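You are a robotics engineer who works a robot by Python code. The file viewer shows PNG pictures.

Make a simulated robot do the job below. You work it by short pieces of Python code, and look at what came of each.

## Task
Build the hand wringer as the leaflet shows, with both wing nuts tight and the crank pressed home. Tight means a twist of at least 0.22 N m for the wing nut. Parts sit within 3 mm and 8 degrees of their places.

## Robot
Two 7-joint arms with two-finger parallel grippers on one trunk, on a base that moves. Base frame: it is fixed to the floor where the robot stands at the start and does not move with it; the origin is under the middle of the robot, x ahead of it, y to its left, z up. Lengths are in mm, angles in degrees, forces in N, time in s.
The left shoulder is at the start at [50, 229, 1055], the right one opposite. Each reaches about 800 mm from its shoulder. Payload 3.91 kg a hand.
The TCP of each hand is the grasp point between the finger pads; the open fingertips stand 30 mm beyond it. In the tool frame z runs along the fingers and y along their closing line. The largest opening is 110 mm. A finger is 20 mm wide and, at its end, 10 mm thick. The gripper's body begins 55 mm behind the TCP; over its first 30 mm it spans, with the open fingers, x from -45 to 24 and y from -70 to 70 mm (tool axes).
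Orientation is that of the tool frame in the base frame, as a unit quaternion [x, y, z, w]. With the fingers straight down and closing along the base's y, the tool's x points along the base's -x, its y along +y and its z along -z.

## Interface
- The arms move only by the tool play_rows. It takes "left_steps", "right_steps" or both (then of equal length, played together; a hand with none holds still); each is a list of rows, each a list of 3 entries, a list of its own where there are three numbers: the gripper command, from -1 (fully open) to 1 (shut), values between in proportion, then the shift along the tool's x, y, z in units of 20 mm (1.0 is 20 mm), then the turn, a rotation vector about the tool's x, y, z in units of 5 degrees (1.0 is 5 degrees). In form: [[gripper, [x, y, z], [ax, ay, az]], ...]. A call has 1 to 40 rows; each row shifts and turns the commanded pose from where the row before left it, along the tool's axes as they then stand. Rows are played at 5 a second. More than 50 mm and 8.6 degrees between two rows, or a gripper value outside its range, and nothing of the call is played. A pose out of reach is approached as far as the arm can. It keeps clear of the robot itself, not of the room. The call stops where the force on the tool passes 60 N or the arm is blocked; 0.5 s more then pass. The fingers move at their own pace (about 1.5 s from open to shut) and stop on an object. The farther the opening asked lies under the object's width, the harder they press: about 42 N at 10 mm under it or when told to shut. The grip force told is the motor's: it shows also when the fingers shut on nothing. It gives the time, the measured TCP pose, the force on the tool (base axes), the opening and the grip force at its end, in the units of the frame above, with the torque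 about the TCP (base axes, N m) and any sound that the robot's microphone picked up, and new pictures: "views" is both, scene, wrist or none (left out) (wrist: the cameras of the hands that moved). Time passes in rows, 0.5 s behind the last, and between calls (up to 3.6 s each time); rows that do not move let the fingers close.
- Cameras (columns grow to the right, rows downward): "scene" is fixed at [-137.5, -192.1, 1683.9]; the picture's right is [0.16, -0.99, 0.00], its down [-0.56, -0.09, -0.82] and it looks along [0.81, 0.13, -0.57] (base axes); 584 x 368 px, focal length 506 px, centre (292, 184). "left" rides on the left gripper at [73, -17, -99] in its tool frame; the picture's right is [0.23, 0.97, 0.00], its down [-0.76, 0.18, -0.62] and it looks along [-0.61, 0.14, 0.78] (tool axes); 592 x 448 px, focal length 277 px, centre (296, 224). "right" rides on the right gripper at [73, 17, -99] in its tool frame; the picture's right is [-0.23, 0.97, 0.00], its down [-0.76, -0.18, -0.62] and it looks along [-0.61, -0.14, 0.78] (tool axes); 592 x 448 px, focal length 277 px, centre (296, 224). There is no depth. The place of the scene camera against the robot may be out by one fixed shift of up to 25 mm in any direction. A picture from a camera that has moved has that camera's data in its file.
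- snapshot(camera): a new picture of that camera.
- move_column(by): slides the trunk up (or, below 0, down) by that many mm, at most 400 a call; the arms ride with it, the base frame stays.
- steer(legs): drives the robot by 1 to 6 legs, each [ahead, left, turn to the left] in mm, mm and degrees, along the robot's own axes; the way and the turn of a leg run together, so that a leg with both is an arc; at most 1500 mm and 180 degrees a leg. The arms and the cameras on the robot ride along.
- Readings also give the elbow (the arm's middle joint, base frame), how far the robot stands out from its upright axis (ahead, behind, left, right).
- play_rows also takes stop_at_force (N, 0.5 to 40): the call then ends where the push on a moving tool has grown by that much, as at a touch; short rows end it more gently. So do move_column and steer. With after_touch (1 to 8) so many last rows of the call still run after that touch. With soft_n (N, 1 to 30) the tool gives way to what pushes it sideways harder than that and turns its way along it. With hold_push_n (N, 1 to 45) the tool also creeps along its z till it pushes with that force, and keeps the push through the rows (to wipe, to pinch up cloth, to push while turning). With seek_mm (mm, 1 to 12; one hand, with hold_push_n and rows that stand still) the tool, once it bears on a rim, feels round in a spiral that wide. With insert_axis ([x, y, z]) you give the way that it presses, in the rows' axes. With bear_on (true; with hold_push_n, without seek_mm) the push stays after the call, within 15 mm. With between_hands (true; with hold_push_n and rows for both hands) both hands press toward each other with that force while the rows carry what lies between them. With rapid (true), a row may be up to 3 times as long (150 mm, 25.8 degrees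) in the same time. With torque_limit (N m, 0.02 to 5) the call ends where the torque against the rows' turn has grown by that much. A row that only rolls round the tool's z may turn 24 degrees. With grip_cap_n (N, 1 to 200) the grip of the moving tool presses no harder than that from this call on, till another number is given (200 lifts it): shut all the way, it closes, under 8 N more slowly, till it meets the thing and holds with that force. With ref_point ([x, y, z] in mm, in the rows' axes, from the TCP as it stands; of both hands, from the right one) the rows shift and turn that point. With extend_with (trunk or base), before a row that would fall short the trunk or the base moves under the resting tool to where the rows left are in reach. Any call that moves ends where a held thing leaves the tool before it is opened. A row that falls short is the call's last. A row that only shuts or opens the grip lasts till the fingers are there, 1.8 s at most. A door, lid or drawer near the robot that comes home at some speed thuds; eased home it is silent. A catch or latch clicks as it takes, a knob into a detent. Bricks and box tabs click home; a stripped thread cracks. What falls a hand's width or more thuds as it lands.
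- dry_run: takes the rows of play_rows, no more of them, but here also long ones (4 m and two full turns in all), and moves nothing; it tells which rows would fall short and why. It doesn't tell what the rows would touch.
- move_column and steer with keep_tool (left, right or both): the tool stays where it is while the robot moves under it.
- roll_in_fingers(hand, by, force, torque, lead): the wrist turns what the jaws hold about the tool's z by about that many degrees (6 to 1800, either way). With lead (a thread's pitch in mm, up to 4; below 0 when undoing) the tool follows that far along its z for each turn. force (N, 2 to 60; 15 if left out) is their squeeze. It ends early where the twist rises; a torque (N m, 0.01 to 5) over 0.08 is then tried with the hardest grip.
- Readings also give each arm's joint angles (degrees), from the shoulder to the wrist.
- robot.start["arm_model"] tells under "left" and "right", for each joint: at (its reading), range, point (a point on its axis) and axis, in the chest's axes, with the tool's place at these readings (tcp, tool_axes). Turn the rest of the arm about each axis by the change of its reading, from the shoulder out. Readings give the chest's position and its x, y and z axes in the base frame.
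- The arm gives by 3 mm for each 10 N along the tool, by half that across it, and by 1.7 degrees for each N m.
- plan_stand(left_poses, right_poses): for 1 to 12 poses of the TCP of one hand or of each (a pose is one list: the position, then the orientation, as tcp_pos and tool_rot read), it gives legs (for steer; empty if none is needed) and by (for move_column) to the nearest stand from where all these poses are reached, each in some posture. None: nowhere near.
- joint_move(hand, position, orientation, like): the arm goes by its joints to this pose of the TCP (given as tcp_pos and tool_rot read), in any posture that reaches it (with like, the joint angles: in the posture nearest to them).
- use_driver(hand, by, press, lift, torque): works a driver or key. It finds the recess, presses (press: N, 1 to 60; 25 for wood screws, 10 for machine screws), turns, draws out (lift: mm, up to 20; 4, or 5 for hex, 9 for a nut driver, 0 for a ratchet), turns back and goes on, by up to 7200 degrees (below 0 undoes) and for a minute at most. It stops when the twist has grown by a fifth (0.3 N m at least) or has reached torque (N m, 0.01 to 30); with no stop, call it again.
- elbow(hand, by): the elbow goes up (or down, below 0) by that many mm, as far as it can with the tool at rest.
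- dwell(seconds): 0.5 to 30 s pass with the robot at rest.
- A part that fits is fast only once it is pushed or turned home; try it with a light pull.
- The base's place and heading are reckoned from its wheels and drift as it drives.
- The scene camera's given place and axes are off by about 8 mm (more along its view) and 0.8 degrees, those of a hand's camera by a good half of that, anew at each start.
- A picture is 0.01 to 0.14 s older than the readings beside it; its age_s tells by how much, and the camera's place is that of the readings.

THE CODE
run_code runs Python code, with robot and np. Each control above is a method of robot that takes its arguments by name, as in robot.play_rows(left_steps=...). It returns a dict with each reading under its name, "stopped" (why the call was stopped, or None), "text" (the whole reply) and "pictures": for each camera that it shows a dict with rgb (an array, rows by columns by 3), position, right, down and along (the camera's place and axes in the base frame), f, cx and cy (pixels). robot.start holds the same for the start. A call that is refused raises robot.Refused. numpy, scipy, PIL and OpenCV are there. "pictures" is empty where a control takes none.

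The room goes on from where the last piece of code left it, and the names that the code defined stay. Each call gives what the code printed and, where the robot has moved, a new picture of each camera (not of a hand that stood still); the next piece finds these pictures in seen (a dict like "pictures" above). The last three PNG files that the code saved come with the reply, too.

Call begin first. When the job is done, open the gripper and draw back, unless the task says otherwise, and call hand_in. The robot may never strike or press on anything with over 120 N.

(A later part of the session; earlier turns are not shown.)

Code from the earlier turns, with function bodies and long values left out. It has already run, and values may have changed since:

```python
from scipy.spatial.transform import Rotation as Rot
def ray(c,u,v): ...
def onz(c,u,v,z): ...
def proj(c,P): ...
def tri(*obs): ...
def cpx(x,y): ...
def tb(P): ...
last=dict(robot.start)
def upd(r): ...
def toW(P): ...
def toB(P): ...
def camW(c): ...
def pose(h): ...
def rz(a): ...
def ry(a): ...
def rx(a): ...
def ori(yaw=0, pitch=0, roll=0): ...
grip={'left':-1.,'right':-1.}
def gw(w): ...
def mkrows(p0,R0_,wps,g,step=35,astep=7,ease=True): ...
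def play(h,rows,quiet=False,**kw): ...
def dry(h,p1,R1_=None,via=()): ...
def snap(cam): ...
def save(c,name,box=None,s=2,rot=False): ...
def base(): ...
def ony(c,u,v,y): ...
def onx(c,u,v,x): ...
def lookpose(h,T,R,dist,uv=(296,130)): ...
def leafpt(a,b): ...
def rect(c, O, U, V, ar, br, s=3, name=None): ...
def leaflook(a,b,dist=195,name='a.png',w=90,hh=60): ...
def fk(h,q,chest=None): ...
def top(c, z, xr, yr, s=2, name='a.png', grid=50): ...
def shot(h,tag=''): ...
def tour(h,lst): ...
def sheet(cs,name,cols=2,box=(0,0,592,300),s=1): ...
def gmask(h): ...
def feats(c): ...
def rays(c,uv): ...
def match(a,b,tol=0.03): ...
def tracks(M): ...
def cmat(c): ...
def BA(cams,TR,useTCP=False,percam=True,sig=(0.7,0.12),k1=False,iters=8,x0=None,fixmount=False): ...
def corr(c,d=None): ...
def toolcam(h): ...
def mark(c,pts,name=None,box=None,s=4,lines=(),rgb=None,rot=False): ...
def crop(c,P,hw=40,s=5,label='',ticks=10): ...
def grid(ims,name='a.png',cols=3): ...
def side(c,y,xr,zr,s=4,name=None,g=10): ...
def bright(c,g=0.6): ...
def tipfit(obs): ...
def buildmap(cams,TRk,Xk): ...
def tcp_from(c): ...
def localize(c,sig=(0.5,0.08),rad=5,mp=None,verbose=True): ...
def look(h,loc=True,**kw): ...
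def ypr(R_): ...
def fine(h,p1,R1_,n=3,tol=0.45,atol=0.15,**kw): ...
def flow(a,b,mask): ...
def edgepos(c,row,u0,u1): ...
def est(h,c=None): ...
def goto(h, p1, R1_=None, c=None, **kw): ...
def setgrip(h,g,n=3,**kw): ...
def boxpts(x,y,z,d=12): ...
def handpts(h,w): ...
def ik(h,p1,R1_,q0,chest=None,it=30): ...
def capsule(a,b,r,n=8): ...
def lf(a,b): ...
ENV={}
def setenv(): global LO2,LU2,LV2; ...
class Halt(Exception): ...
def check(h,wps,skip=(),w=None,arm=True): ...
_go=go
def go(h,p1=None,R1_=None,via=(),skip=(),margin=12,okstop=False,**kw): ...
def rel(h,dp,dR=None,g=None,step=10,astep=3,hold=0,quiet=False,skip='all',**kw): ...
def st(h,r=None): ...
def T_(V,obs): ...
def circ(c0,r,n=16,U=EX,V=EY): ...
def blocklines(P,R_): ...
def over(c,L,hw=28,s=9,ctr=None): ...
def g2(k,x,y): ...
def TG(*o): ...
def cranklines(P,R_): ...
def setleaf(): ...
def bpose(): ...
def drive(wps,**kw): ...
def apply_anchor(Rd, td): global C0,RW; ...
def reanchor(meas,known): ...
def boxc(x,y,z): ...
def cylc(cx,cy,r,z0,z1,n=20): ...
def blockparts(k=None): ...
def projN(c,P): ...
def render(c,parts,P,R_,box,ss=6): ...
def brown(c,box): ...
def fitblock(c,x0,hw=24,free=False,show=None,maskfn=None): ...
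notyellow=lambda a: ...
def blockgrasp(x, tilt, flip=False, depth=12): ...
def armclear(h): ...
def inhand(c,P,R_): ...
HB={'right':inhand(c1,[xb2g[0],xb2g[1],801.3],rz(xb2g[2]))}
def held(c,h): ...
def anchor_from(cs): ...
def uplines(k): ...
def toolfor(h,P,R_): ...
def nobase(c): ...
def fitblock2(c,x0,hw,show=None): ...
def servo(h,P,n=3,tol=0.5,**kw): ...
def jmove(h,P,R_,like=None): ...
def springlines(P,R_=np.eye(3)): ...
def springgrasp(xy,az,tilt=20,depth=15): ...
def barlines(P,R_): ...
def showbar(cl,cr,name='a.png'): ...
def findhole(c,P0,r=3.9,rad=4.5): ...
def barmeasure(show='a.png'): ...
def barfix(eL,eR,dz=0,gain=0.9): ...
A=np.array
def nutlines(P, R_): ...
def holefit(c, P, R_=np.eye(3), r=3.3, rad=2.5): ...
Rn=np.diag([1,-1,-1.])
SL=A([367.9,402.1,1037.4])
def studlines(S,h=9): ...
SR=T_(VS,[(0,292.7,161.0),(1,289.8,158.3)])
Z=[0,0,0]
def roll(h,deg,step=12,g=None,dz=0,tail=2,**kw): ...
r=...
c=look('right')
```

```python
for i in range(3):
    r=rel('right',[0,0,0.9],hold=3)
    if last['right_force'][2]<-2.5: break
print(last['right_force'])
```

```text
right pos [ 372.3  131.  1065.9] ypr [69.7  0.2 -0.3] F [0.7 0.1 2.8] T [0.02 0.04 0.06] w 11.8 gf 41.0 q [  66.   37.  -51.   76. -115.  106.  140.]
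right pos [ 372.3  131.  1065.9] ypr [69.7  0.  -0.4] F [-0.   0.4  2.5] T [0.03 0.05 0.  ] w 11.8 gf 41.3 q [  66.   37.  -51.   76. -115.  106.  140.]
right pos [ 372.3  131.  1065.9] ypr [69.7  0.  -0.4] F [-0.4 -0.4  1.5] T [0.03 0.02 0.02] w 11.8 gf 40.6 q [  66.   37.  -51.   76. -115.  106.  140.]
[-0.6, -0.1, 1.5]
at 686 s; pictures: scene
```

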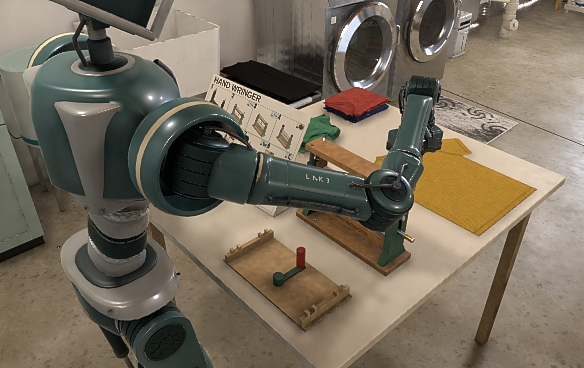

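```python
r=rel('right',[0,0,2.0],step=0.5,hold=3)
print(last['right_force'])
```

```text
right pos [ 372.5  131.  1065.9] ypr [69.6  0.  -0.3] F [-2.5 -1.  -4.6] T [0.04 0.04 0.02] w 11.8 gf 40.8 q [  66.   37.  -51.   76. -115.  106.  140.]
[-2.6, 0.8, -4.6]
at 688 s; pictures: scene
```

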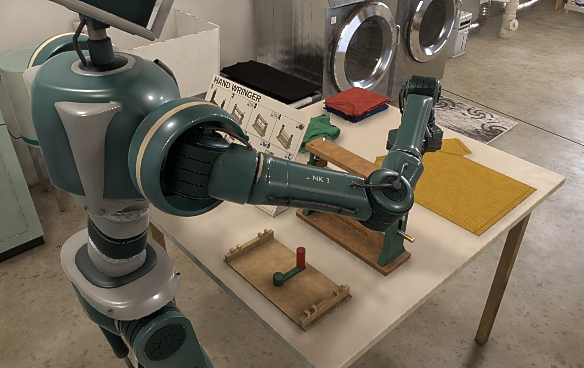

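```python
rel('right',[0,0,-0.5],hold=2)
NS={'right':dict(xy=A([372.4,131.1]),z=1066.6,yaw0=-110.3,turn=0.0)}
def yawof(h): 
    R_=pose(h)[1];return np.degrees(np.arctan2(-R_[0,1],R_[1,1]))
def back(h,open_w=44):
    s=NS[h]
    setgrip(h,gw(open_w),1,quiet=True)
    p0,R0_=pose(h);y=yawof(h);d=(s['yaw0']-y)%360   # turn back = yaw rises
    if d>330:d-=360
    n=max(1,int(np.ceil(abs(d)/22)))
    rows=[[grip[h],Z,[0,0,-d/n/5]]]*n
    r=play(h,rows,quiet=True);assert not r['stopped'],r['stopped']
    for i in range(2):
        p,R_=pose(h);T=A([*s['xy'],s['z']-s['turn']/360*PITCH])
        if np.abs(T-p).max()<0.7 and np.degrees(Rot.from_matrix(R_.T@ori(s['yaw0'])).magnitude())<0.6: break
        _go(h,p+(T-p)*0.8,ori(s['yaw0']),hold=1,quiet=True)
    return pose(h)[0]-T
def stroke(h,deg=180,lim=0.2,step=18,cap=40):
    s=NS[h];e=back(h)
    setgrip(h,gw(18),1,quiet=True);setgrip(h,1,3,grip_cap_n=cap,quiet=True)
    w=last[h+'_width'];F0=A(last[h+'_force']);y0=yawof(h)
    if not 10.5<w<13.5: raise Halt(f'width {w}')
    r=roll(h,deg,step=step,dz=deg/360*PITCH,torque_limit=lim,quiet=True)
    dy=(y0-yawof(h))%360;s['turn']+=dy
    print(h,'turns %.2f'%(s['turn']/360),'dy %.0f'%dy,'e',e.round(1),'w',w,last[h+'_width'],'F0',F0,'F',last[h+'_force'],'T',last[h+'_ft_torque'],'pos',pose(h)[0].round(1),r['stopped'] or '',[l for l in r['text'].split('\n') if 'sound' in l or 'hear' in l] or '')
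    return r
PITCH=1.0
for i in range(2):
    r=stroke('right')
    if r['stopped']: break
back('right');c=look('right')
grid([crop(c,SR,30,10),over(c,studlines(SR)+nutlines(SR-[0,0,1.7+1.0],rz(-110.3)),30,10,SR)],'a.png',2)
```

```text
right pos [ 372.5  131.  1065.9] ypr [69.6  0.1 -0.1] F [-2.5 -0.9 -2.3] T [0.03 0.11 0.01] w 11.8 gf 41.3 q [  66.   37.  -51.   75. -115.  106.  140.]
right turns 0.50 dy 180 e [-0.4  0.3  0.4] w 11.5 11.5 F0 [-1.   0.1 -0.2] F [0.0, 2.6, 0.3] T [0.02, 0.0, -0.02] pos [ 373.7  132.2 1065.5]  
right turns 1.00 dy 180 e [ 0.3 -0.1 -0.3] w 11.8 11.8 F0 [-1.3  2.1 -0.2] F [-2.3, 2.3, 3.4] T [0.0, 0.04, 0.02] pos [ 372.5  132.  1065.4]  
loc n 199 inl 136 d [ 0.55  0.14  0.58 -0.02  0.01  0.2 ] sd [0.25 0.2  0.3  0.01 0.01 0.01]
at 708 s; pictures: scene, right, a.png
```

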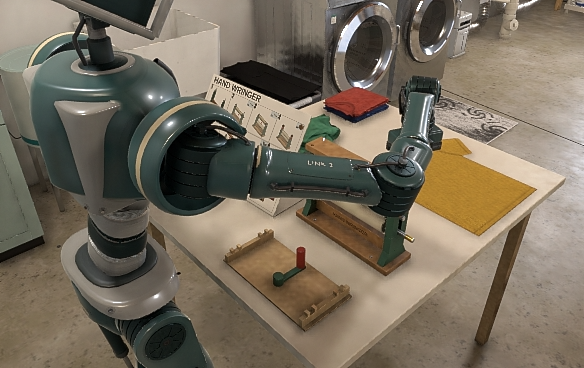

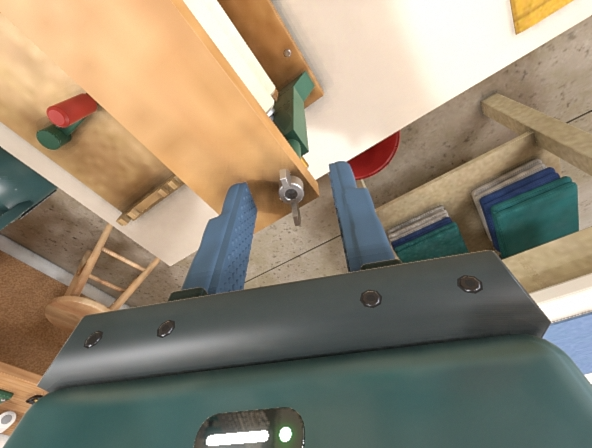

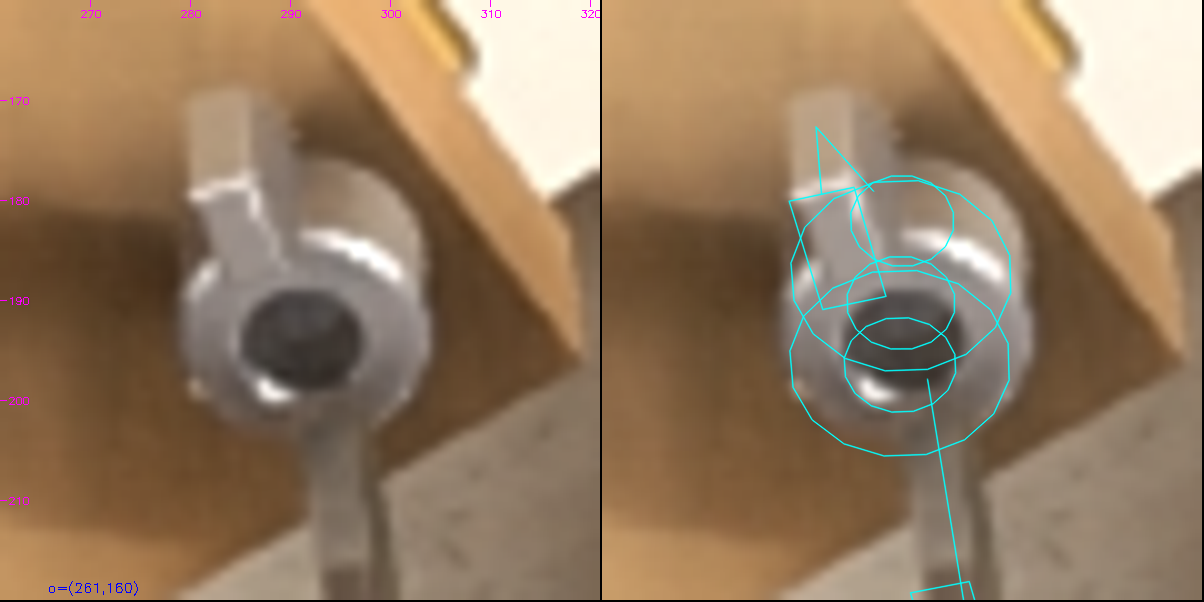

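```python
for i in range(6):
    r=stroke('right')
    if r['stopped']: break
setgrip('right',gw(44),1,quiet=True);ca=look('right')
back('right');cb=look('right')
zn=SR[2]-1.7-NS['right']['turn']/360*PITCH;print(zn)
Pn=A([SR[0],SR[1],zn])
grid([crop(bright(c,0.8),Pn+[0,0,9],25,10) for c in (ca,cb)]+[over(c,nutlines(Pn,rz(-110.3)),25,10,Pn+[0,0,9]) for c in (ca,cb)],'a.png',2)
```

```text
right turns 1.50 dy 180 e [ 0.1  0.4 -1.9] w 11.7 11.7 F0 [ 0.9 -0.4 -0.2] F [3.7, 0.2, -0.7] T [0.05, 0.04, -0.01] pos [ 372.4  131.2 1063.2]  
right turns 2.00 dy 180 e [-0.1 -0.4  0.8] w 11.3 11.3 F0 [ 0.  -0.2  0.7] F [1.3, 2.2, 1.6] T [0.02, 0.05, 0.04] pos [ 371.6  132.4 1063.5]  
right turns 2.50 dy 180 e [-0.3 -0.2 -1.6] w 11.5 11.5 F0 [0.2 0.7 0.5] F [-2.9, 1.3, 3.2] T [0.08, 0.04, 0.05] pos [ 372.1  130.9 1063.2]  
right turns 3.00 dy 180 e [ 0.4  0.3 -0.2] w 11.4 11.4 F0 [ 0.3 -1.1 -0.9] F [-1.7, 3.1, 0.3] T [-0.04, 0.01, 0.03] pos [ 373.1  131.7 1063.5]  
right turns 3.36 dy 129 e [ 0.4 -1.8 -1.5] w 11.6 11.6 F0 [-0.6  1.2 -0.3] F [0.9, 0.1, 0.0] T [0.01, -0.06, -0.1] pos [ 372.2  132.1 1062. ] stopped in row 8 (right hand): the torque grew by the amount asked; the commanded pose is now the measured one 
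loc n 85 inl 53 d [-0.2   0.52 -0.25  0.01 -0.02  0.11] sd [0.3  0.39 0.31 0.04 0.03 0.04]
loc n 191 inl 143 d [ 0.54  0.82  0.01 -0.02  0.01  0.09] sd [0.24 0.21 0.3  0.01 0.01 0.01]
1032.2635312741397
at 754 s; pictures: scene, a.png
```

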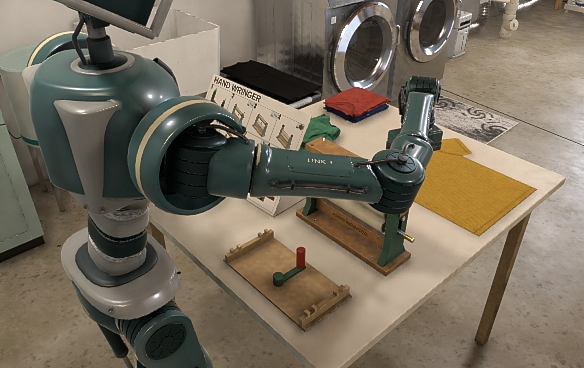

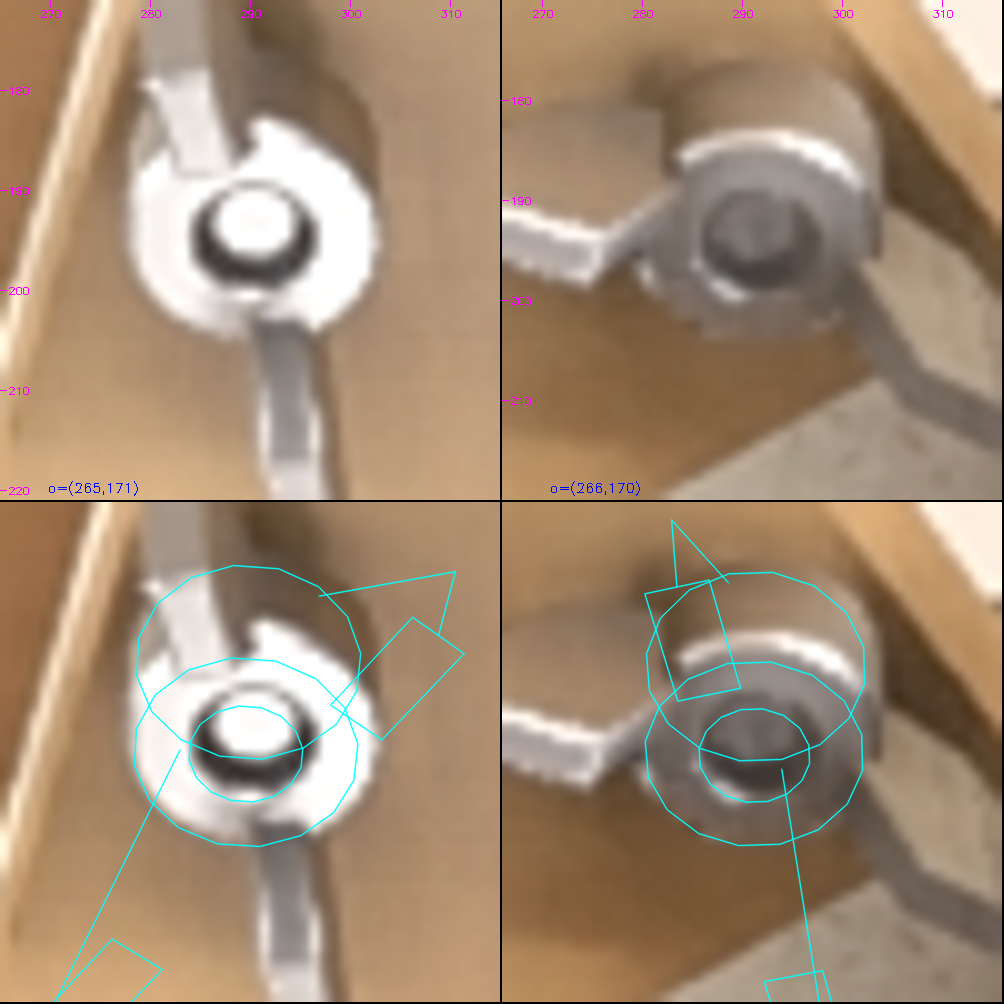

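```python
Pt=T_([ca,cb],[(0,290.4,194.6),(1,291.8,194.0)]);print('hub top',Pt)
NS['right']['wing']=-110.3-129
rel('right',[0,0,45],step=15)
N1=A([111.1,786.2,801.3])
go('left',A([111.1,786.2,890.]),ori(110),g=gw(30),skip=('nut1',))
go('left',A([111.1,786.2,856.]),ori(164.6),hold=3,skip=('nut1',))
c=look('left');print(c['tcpv'],ypr(c['Rv']))
Ph,s_=holefit(c,N1+[0,0,9]);print(Ph,s_)
grid([over(bright(c,0.7),nutlines(N1,rz(164.6)),36,9),crop(bright(c,0.7),N1+[0,0,9],36,9)],'a.png',2)
```

```text
[ 373.24  131.15 1039.7 ] 0.44
hub top [ 373.24  131.15 1039.7 ]
right pos [ 374.2  131.5 1107.5] ypr [-110.3    0.1    0.1] F [-0.5  0.3  0.4] T [-0.03 -0.05 -0.02] w 43.6 gf 0.1 q [  82.   41.  -70.   74. -100.  102.  -38.]
 clearance {'table': 57} arm {}
left pos [111.5 785.8 889.9] ypr [110.2   0.2  -0.1] F [ 0.4 -0.5 -0.3] T [ 0.   -0.04  0.  ] w 30.4 gf 0.0 q [  70.   82. -107.  118. -112.   60.  -28.]
 clearance {'table': 24} arm {}
left pos [108.4 786.  855.5] ypr [164.3   0.1   0.3] F [-0.2 -0.1  0.4] T [-0.   -0.03 -0.04] w 30.4 gf 0.1 q [  63.   78. -106.  113. -115.   54.   26.]
loc n 2 inl 1 d [-0.03  0.02  0.05 -0.02  0.04 -0.03] sd [0.49 0.5  0.5  0.08 0.07 0.07]
[107.19 786.51 855.14] [164.29   0.04   0.45]
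[111.  787.7 810.3] 46.44678718529891
at 760 s; pictures: scene, right, left, a.png
```

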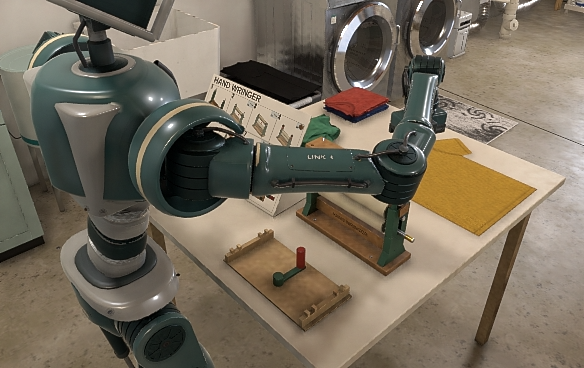

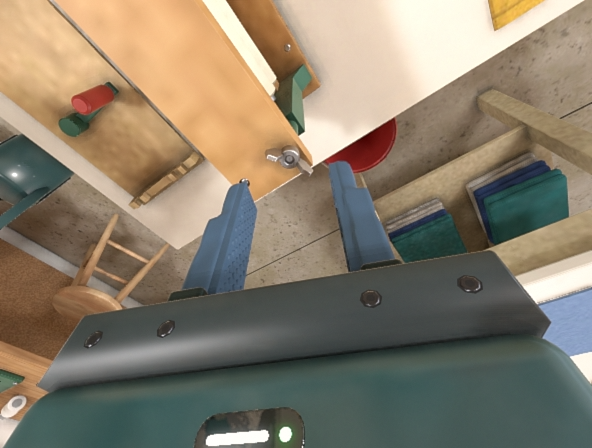

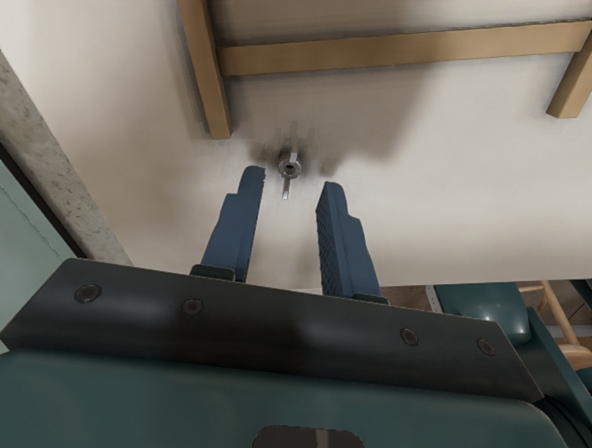

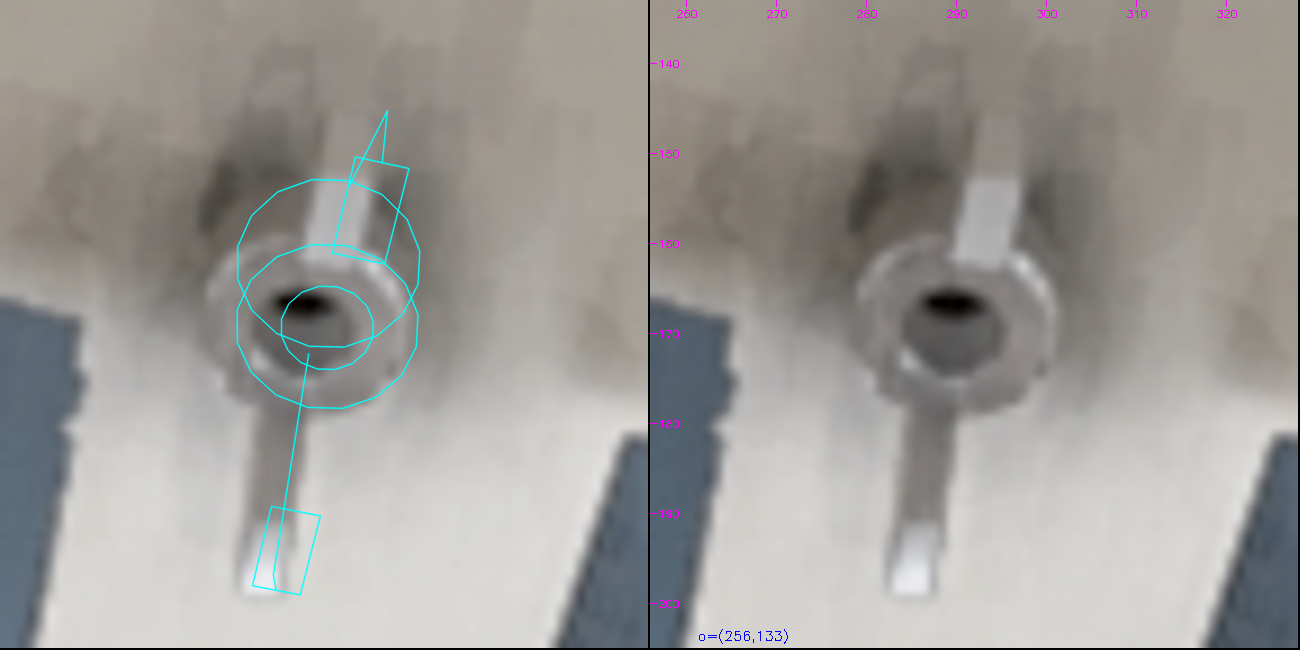

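```python
N1=A([Ph[0],Ph[1],801.3])
goto('left',A([N1[0],N1[1],835.0]),ori(165.5),c=c,step=6,hold=2,skip=('table','nut1'),stop_at_force=8)
for i in range(4):
    c=look('left',loc=False);Ph,s_=holefit(c,N1+[0,0,9],rad=3);e=Ph-c['tcpv'];ze=est('left',c)[0][2]
    print(c['tcpv'],ze,Ph,round(s_),'in tool',c['Rv'].T@e)
    if np.abs(e[:2]).max()<0.5 and abs(ze-832)<0.7: break
    if i<3: rel('left',[e[0]*0.7,e[1]*0.7,(832-ze)*0.8],hold=2,stop_at_force=8)
grid([over(bright(c,0.7),nutlines([Ph[0],Ph[1],801.3],rz(165.5)),36,9),crop(bright(c,0.7),N1+[0,0,9],36,9)],'a.png',2)
```

```text
clearance {'leaflet': 57} arm {}
left pos [112.  787.6 835.6] ypr [165.7  -0.2   0.1] F [0.9 0.1 0.1] T [0.03 0.01 0.02] w 30.4 gf 0.0 q [  61.   76. -106.  110. -116.   52.   29.]
[112.69 788.4  834.81] 835.478756094755 [113.2 788.3 810.3] 45 in tool [ 0.39 -0.01 24.51]
left pos [114.2 787.7 832.9] ypr [165.7  -0.3   0. ] F [ 0.2 -0.2  0.2] T [-0.02  0.01 -0.01] w 30.4 gf 0.0 q [  60.   75. -106.  109. -116.   52.   29.]
[113.53 788.09 831.98] 832.8026620913208 [113.2 788.  810.3] 46 in tool [-0.38  0.22 21.68]
left pos [113.2 788.  831.6] ypr [165.7  -0.2   0.1] F [ 0.2  0.3 -0.2] T [-0.   -0.01 -0.01] w 30.4 gf 0.1 q [  60.   75. -106.  109. -117.   51.   29.]
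[111.67 788.09 831.8 ] 831.9790453477699 [110.9 787.9 810.3] 47 in tool [-0.74  0.43 21.5 ]
left pos [112.6 788.9 832.7] ypr [165.7  -0.3   0. ] F [ 0.3 -0.4  0.6] T [-0.02 -0.01 -0.02] w 30.4 gf 0.0 q [  60.   76. -106.  109. -117.   51.   29.]
[111.81 788.72 831.46] 832.2104736689986 [112.  788.  810.3] 48 in tool [ 0.3   0.67 21.16]
at 764 s; pictures: scene, left, a.png
```

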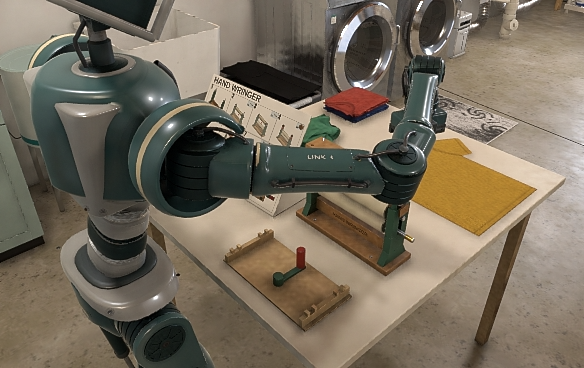

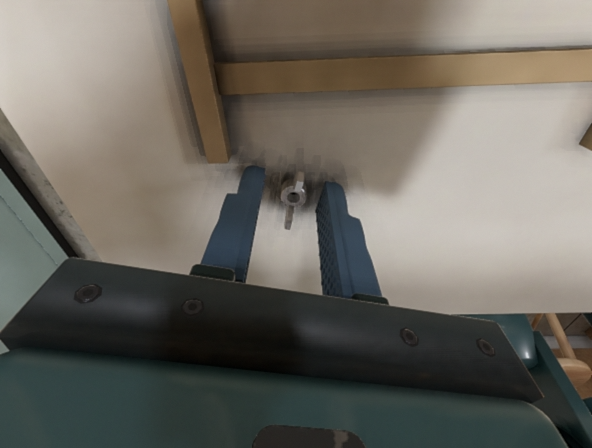

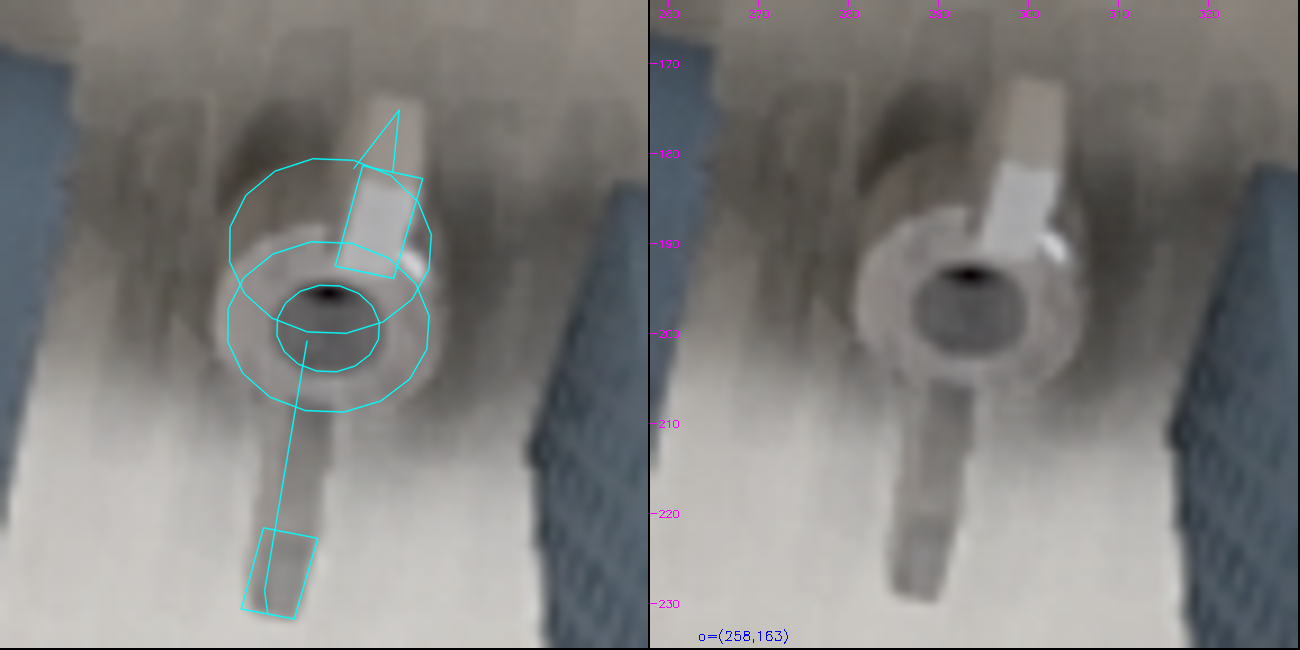

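```python
setgrip('left',gw(20),3,quiet=True)
setgrip('left',1,5,grip_cap_n=10)
setgrip('left',1,3,grip_cap_n=40)
rel('left',[0,0,45],step=8,hold=2)
c=look('left',loc=False)
tc=toolcam('left');tc['rgb']=c['rgb']
Pq,s_=holefit(tc,A([0,0,21.7]),Rn);print(Pq,s_)
grid([crop(bright(c,0.7),(293,197),36,9),over(bright(tc,0.7),nutlines([0,0,30.7],Rn),36,9)],'a.png',2)
```

```text
left pos [112.7 788.5 832.5] ypr [165.6  -0.   -0.3] F [ 0.3 -0.4  0.1] T [ 0.02 -0.02  0.01] w 12.3 gf 14.9 q [  60.   75. -106.  109. -117.   52.   29.]
left pos [112.7 788.5 832.5] ypr [165.6  -0.   -0.3] F [-0.5  0.1  0.6] T [0.01 0.02 0.01] w 11.9 gf 40.8 q [  60.   75. -106.  109. -117.   52.   29.]
left pos [111.1 789.6 876.4] ypr [165.6  -0.   -0.3] F [ 0.3  0.7 -0.2] T [ 0.    0.03 -0.03] w 11.9 gf 41.0 q [  64.   80. -103.  115. -114.   58.   27.]
[-1.8 -1.7 21.7] 23.18341376032755
at 769 s; pictures: scene, left, a.png
```

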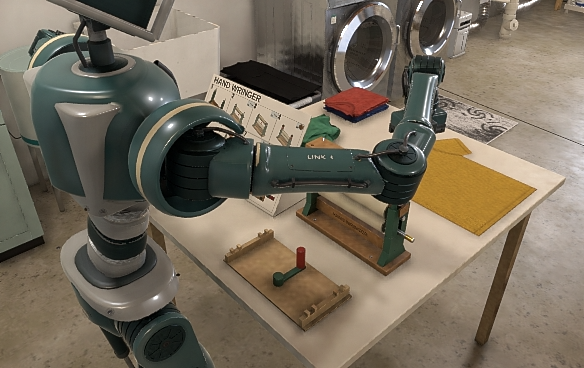

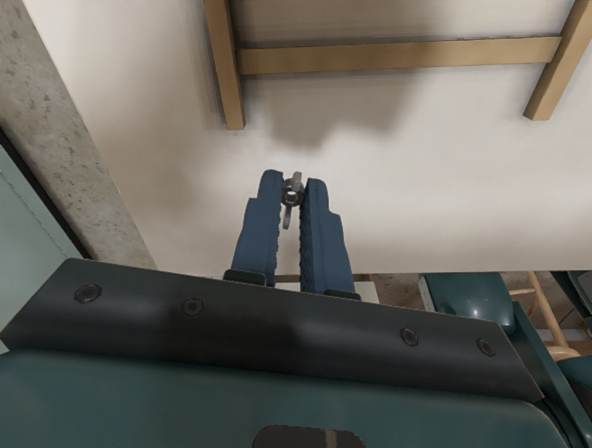

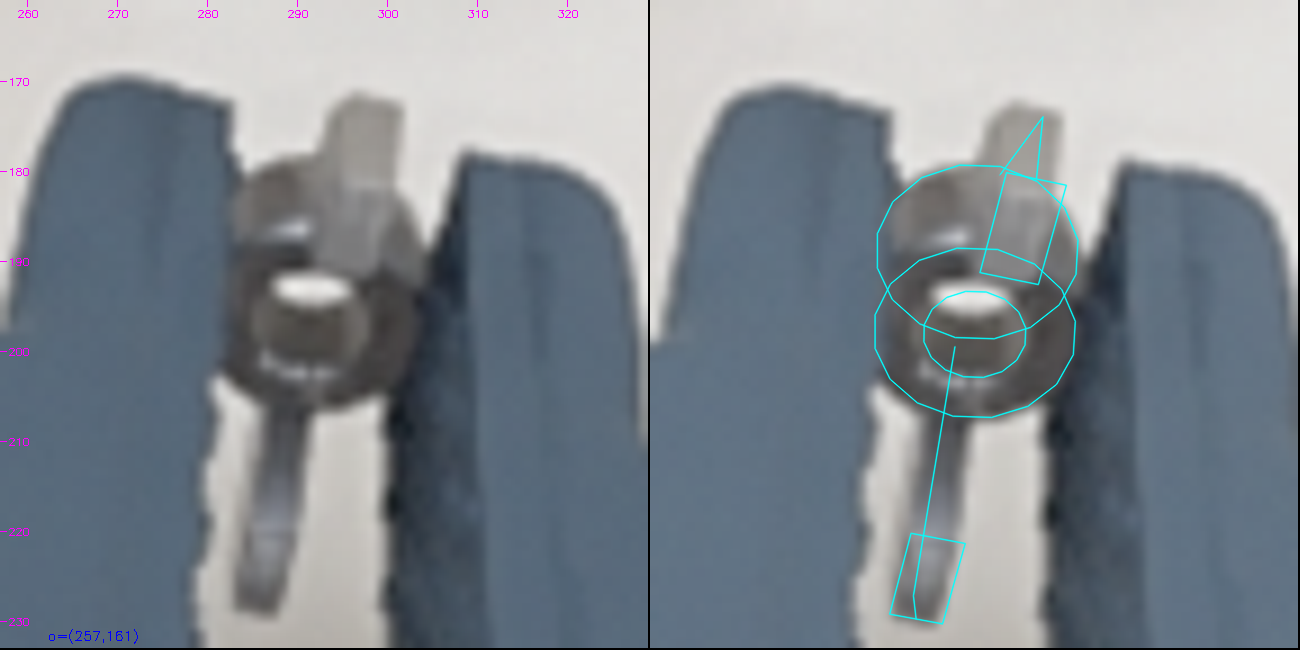

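```python
HB['left']=(A([0,-0.2,30.7]),Rn.copy())
ENV.pop('nut1',None)
if 'KD' in globals(): print(type(KD))
Rv_=ori(-15,38)
pl=lookpose('left',A([335,401.7,1008.]),Rv_,215,(296,90));print(pl)
go('left',pl,Rv_,via=[(A([110,760,980.]),ori(110)),(A([130,600,1010.]),ori(30,15))],hold=2)
c=look('left');cside=c
grid([crop(c,A([335,401.7,1000.]),60,6),crop(c,A([340,131,1000.]),60,6)],'a.png',2)
```

```text
[ 290.95  419.92 1111.46]
 clearance {'upL': 59, 'topbar': 55, 'table': 60} arm {}
left pos [ 289.5  415.5 1111.3] ypr [-15.2  38.2   0.1] F [ 0.3  0.3 -0.6] T [-0.    0.02  0.03] w 11.9 gf 40.6 q [  96.   23.  -96.  113. -124.   75. -100.]
loc n 37 inl 27 d [ 0.46 -0.11 -0.36  0.04  0.05  0.04] sd [0.27 0.28 0.26 0.05 0.04 0.05]
at 776 s; pictures: scene, left, a.png
```

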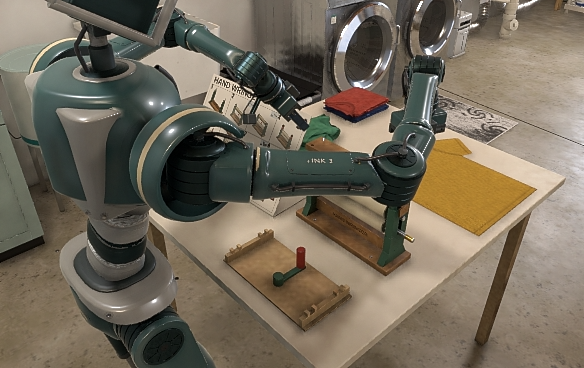

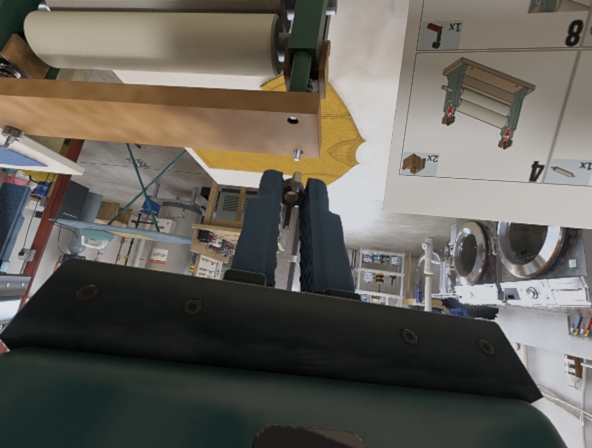

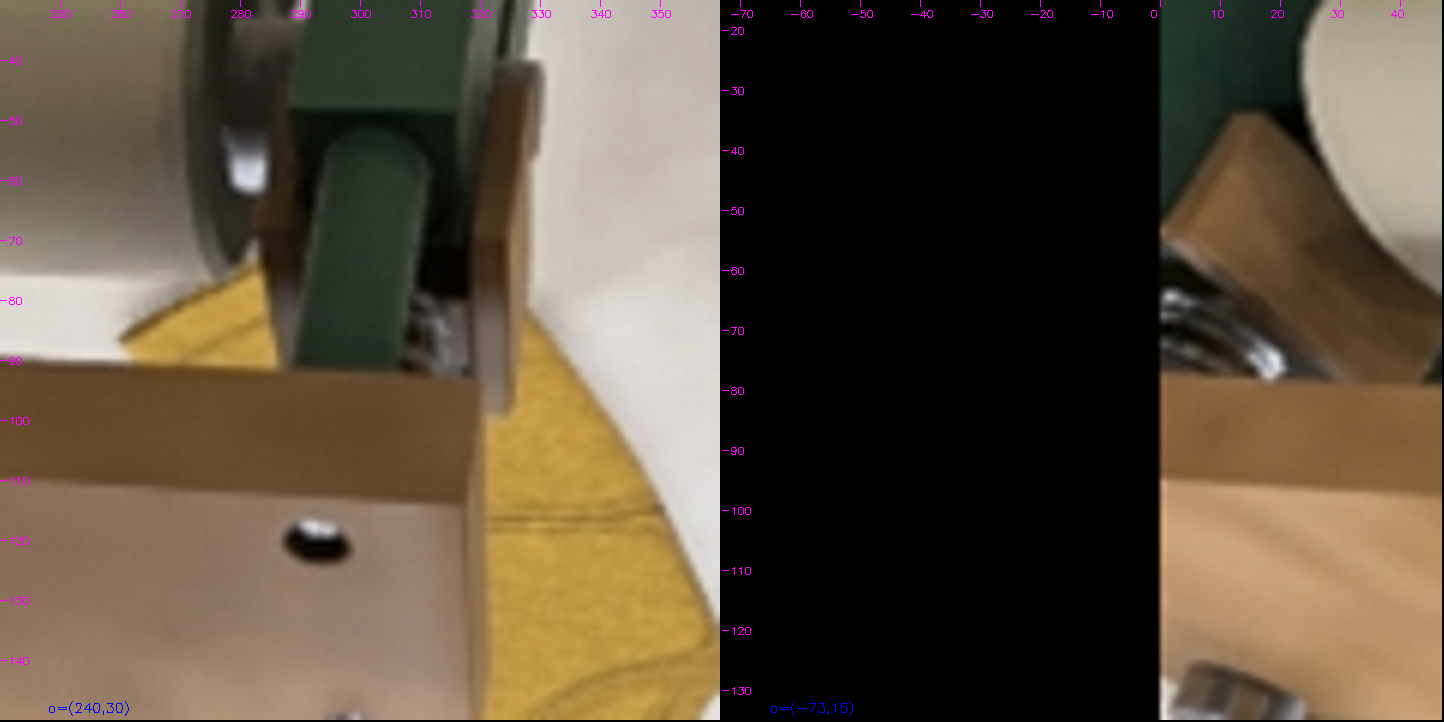

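```python
Rv_=ori(-25,62)
pl=lookpose('left',A([335,380,1012.]),Rv_,235,(296,150));print(pl,pl+Rv_@A([73,-17,-99]))
print(check('left',[(pl,Rv_)]))
print(dry('left',pl,Rv_))
```

```text
[ 232.08  423.12 1049.81] [ 114.62  459.14 1031.84]
({'upL': 51, 'topbar': 45}, {})
3 left hand would fall short: row 3 (row 3: joint 5 at its end (1 is at the shoulder); short by 15.0 mm and 5.0 degrees; another posture of the arm reaches the last pose; with extend_with the robot looks for a place from which the rows are in reach)
{'stopped': None, 'text': 'left hand would fall short: row 3 (row 3: joint 5 at its end (1 is at the shoulder); short by 15.0 mm and 5.0 degrees; another posture of the arm reaches the last pose; with extend_with the robot looks for a place from which the rows are in reach)', 'left hand would fall short': 'row 3 (row 3: joint 5 at its end (1 is at the shoulder); short by 15.0 mm and 5.0 degrees; another posture of the arm reaches the last pose; with extend_with the robot looks for a place from which the rows are in reach)', 'pictures': {}}
at 776 s; pictures: scene
```

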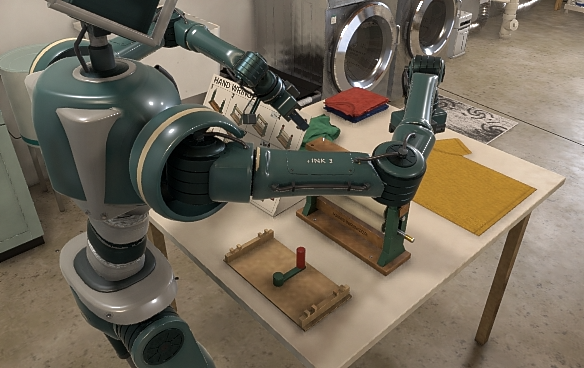

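```python
go('right',A([360,70,1120.]),ori(-110))
go('left',A([368.3,402.1,1100.]),ori(-15),via=[(A([330,410,1125.]),ori(-15,15))],hold=2)
VS=[look('left')]
go('left',A([368.3,402.1,1100.]),ori(110),hold=2)
VS.append(look('left'))
go('left',A([368.3,402.1,1100.]),ori(250),hold=2)
VS.append(look('left'))
grid([crop(c,SL,20,11) for c in VS]+[over(c,studlines(SL),20,11,SL) for c in VS],'a.png',3)
```

```text
clearance {'upR': 45, 'topbar': 52} arm {}
right pos [ 359.9   70.9 1120.7] ypr [-110.2   -0.3    0.2] F [-0.2 -0.2  0.1] T [-0.03  0.04  0.02] w 43.6 gf 0.1 q [ 83.  49. -69.  76. -98. 104. -44.]
 clearance {'upL': 32, 'topbar': 41} arm {}
left pos [ 374.4  403.8 1099.4] ypr [-15.2  -0.1  -0.1] F [-0.5 -0.2  0. ] T [-0.01 -0.03  0.02] w 11.9 gf 40.7 q [  94.    0.  -91.   52.  -86.   91. -145.]
loc n 77 inl 60 d [-0.44  0.18 -0.63  0.05  0.05  0.16] sd [0.18 0.2  0.17 0.03 0.03 0.03]
 clearance {'leaflet': 58, 'upL': 31, 'topbar': 40} arm {}
left pos [ 366.2  402.7 1100.6] ypr [110.    0.1   0.1] F [-0.1 -0.6 -0.1] T [ 0.    0.   -0.04] w 11.9 gf 40.8 q [ 95.   1. -93.  54. -84.  91. -18.]
loc n 22 inl 10 d [-0.31  0.41 -0.12  0.02 -0.03  0.07] sd [0.32 0.36 0.42 0.05 0.03 0.05]
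 clearance {'upL': 32, 'topbar': 41} arm {}
left pos [ 369.4  400.4 1101.5] ypr [-109.8   -0.2    0.1] F [-0.3  0.8 -0.5] T [-0.    0.04  0.02] w 11.9 gf 40.4 q [ 97.   0. -98.  54. -80.  88. 122.]
loc n 177 inl 146 d [-0.27  1.06 -0.56  0.08  0.05  0.11] sd [0.18 0.22 0.2  0.03 0.02 0.02]
at 788 s; pictures: scene, right, left, a.png
```

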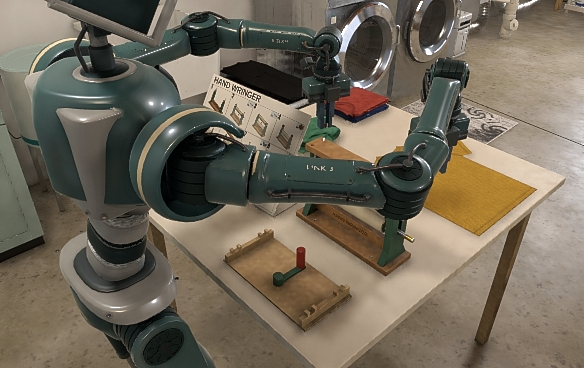

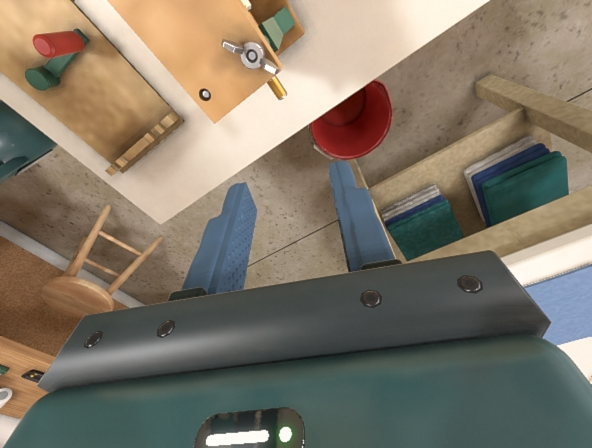

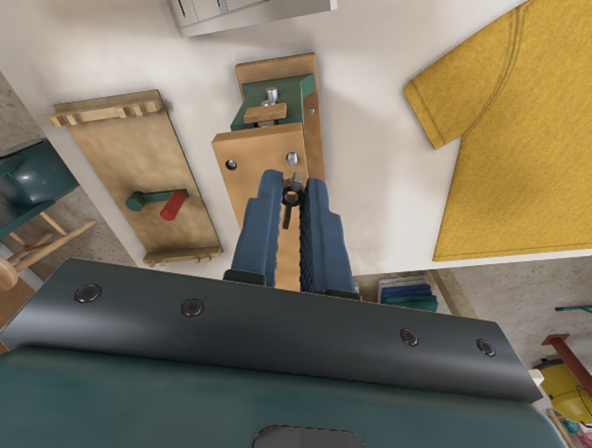

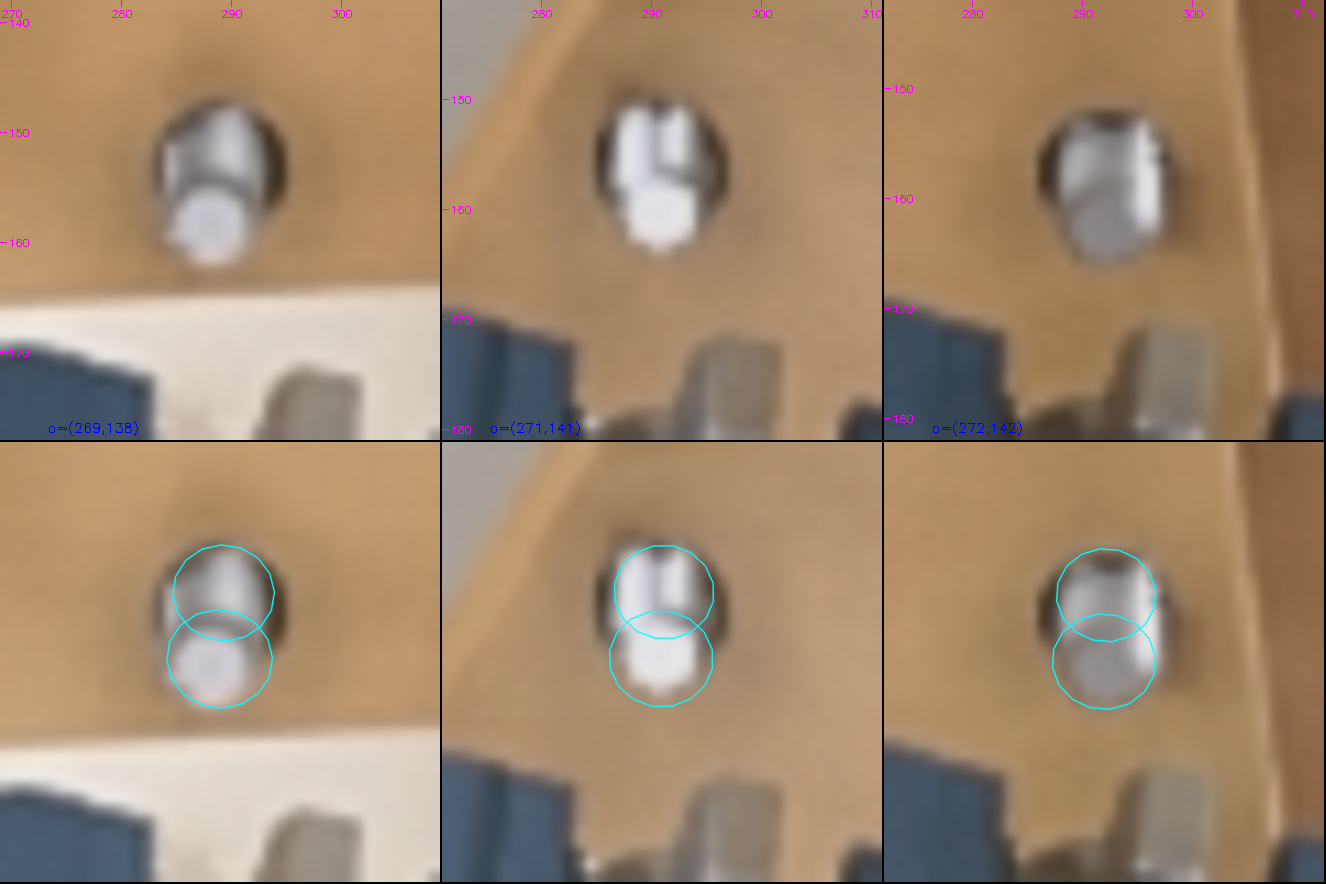

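```python
SL=T_(VS,[(0,288.2,158.3),(1,290.9,160.3),(2,292.3,162.5)])
c=VS[2]
goto('left',SL+[0,0,30.7+8],ori(250),c=c,step=6,hold=2,skip=('topbar','upL'))
c=servo('left',SL+[0,0,8],n=3,tol=0.5)
rel('left',[0,0,-5.0],step=1.5,hold=2,stop_at_force=3,okstop=True)
c=servo('left',SL+[0,0,3],n=3,tol=0.4)
print(ypr(c['Rv']))
r=play('left',[[1,Z,Z]]*14,hold_push_n=4);print(r['stopped'])
c=look('left');print(held(c,'left')[0]-SL)
grid([crop(bright(c,0.8),SL,25,12),over(c,studlines(SL)+nutlines(*held(c,'left')),25,12,SL)],'a.png',2)
```

```text
[ 368.11  401.73 1037.57] 0.19
left pos [ 368.2  400.9 1075.2] ypr [-110.1    0.3    0. ] F [0.1 0.4 0.3] T [ 0.04  0.   -0.01] w 11.9 gf 40.8 q [ 95.   1. -99.  54. -80.  86. 122.]
 servo e [ 0.11 -0.55  1.66] inl 123 sd [0.27 0.34 0.27]
 servo e [ 0.12 -0.69  1.24] inl 148 sd [0.21 0.3  0.25]
 servo e [ 0.85 -0.08  0.16] inl 136 sd [0.2  0.31 0.23]
 servo e [-1.4   0.8   0.33] inl 120 sd [0.23 0.33 0.23]
left pos [ 369.3  400.5 1073.4] ypr [-110.1    0.3    0. ] F [-0.2 -1.2  0.2] T [-0.03  0.02  0.02] w 11.9 gf 41.0 q [ 95.   0. -99.  54. -81.  86. 121.]
 servo e [-0.32  0.87 -1.13] inl 144 sd [0.23 0.34 0.25]
 servo e [-1.05  0.54 -0.03] inl 155 sd [0.3  0.36 0.36]
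 servo e [ 0.47  0.42 -0.05] inl 155 sd [0.24 0.32 0.27]
 servo e [-0.22 -0.26  0.02] inl 127 sd [0.26 0.35 0.28]
[-109.79    0.24   -0.02]
left pos [ 368.7  401.6 1066.9] ypr [-110.1    0.3    0. ] F [0.4 0.6 3.2] T [ 0.04  0.07 -0.02] w 11.9 gf 40.9 q [ 94.   0. -99.  54. -81.  85. 121.]
None
loc n 186 inl 156 d [-0.75  1.09 -0.29  0.01  0.04  0.21] sd [0.21 0.28 0.23 0.04 0.03 0.02]
[ 0.24 -0.1  -2.54]
at 798 s; pictures: scene, left, a.png
```

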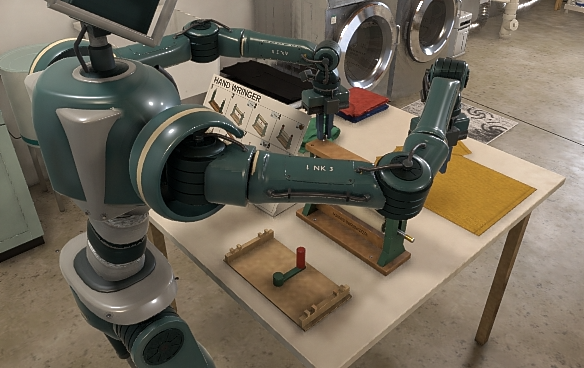

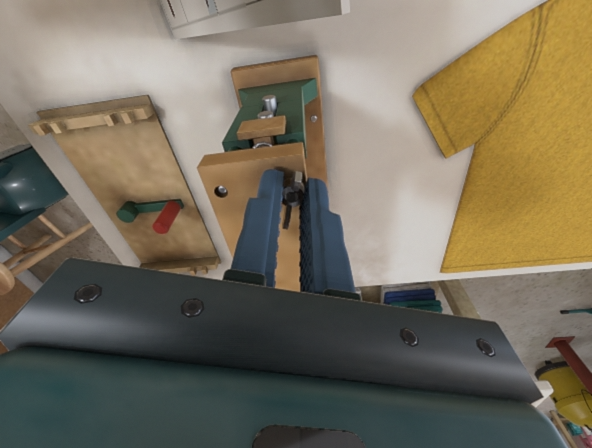

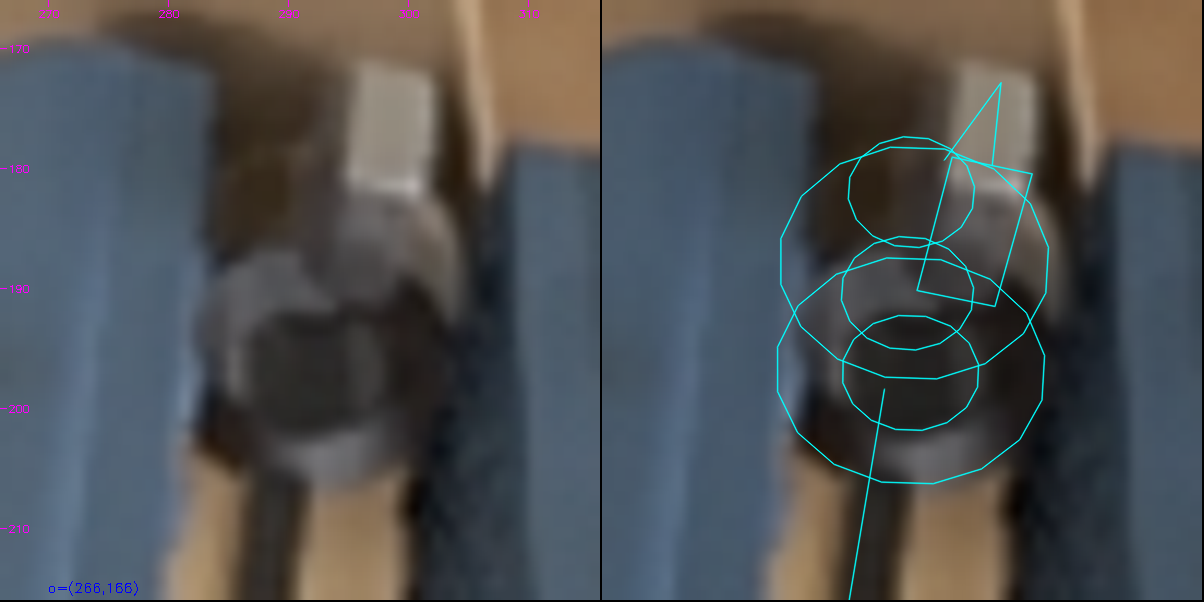

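```python
for i in range(3):
    r=roll('left',90,step=10,hold_push_n=4,torque_limit=0.15,tail=3);print(r['stopped'],[l for l in r['text'].split('\n') if 'sound' in l or 'heard' in l])
    if r['stopped']: break
c=look('left');print(held(c,'left')[0]-SL)
r=rel('left',[0,0,2.5],step=0.5,hold=3)
grid([crop(bright(c,0.8),SL,25,12),over(c,studlines(SL)+nutlines(*held(c,'left')),25,12,SL)],'a.png',2)
```

```text
left pos [ 368.7  401.4 1066.6] ypr [160.   -0.1   0.2] F [-0.6 -0.6  4.5] T [0.04 0.04 0.05] w 11.9 gf 40.3 q [ 93.   1. -96.  54. -84.  86.  32.]
None []
left pos [ 368.6  401.3 1066.4] ypr [69.8 -0.   0. ] F [-0.7 -0.8  4.9] T [ 0.07 -0.01  0.01] w 11.9 gf 40.6 q [ 92.   1. -94.  53. -86.  88. -59.]
None []
left pos [ 368.3  401.2 1066.9] ypr [-20.4  -0.1  -0.1] F [-0.7 -0.8  3.7] T [0.08 0.01 0.05] w 11.9 gf 40.5 q [  91.    1.  -93.   54.  -87.   88. -149.]
None []
loc n 79 inl 56 d [-0.26  0.74 -0.25  0.11  0.03  0.04] sd [0.16 0.2  0.15 0.03 0.03 0.03]
[-0.38  0.13 -3.06]
left pos [ 368.3  401.1 1066.9] ypr [-20.2  -0.2  -0.1] F [-2.7 -0.9 -2.7] T [ 0.03 -0.02  0.01] w 11.9 gf 41.0 q [  91.    0.  -93.   53.  -87.   88. -149.]
at 808 s; pictures: scene, left, a.png
```

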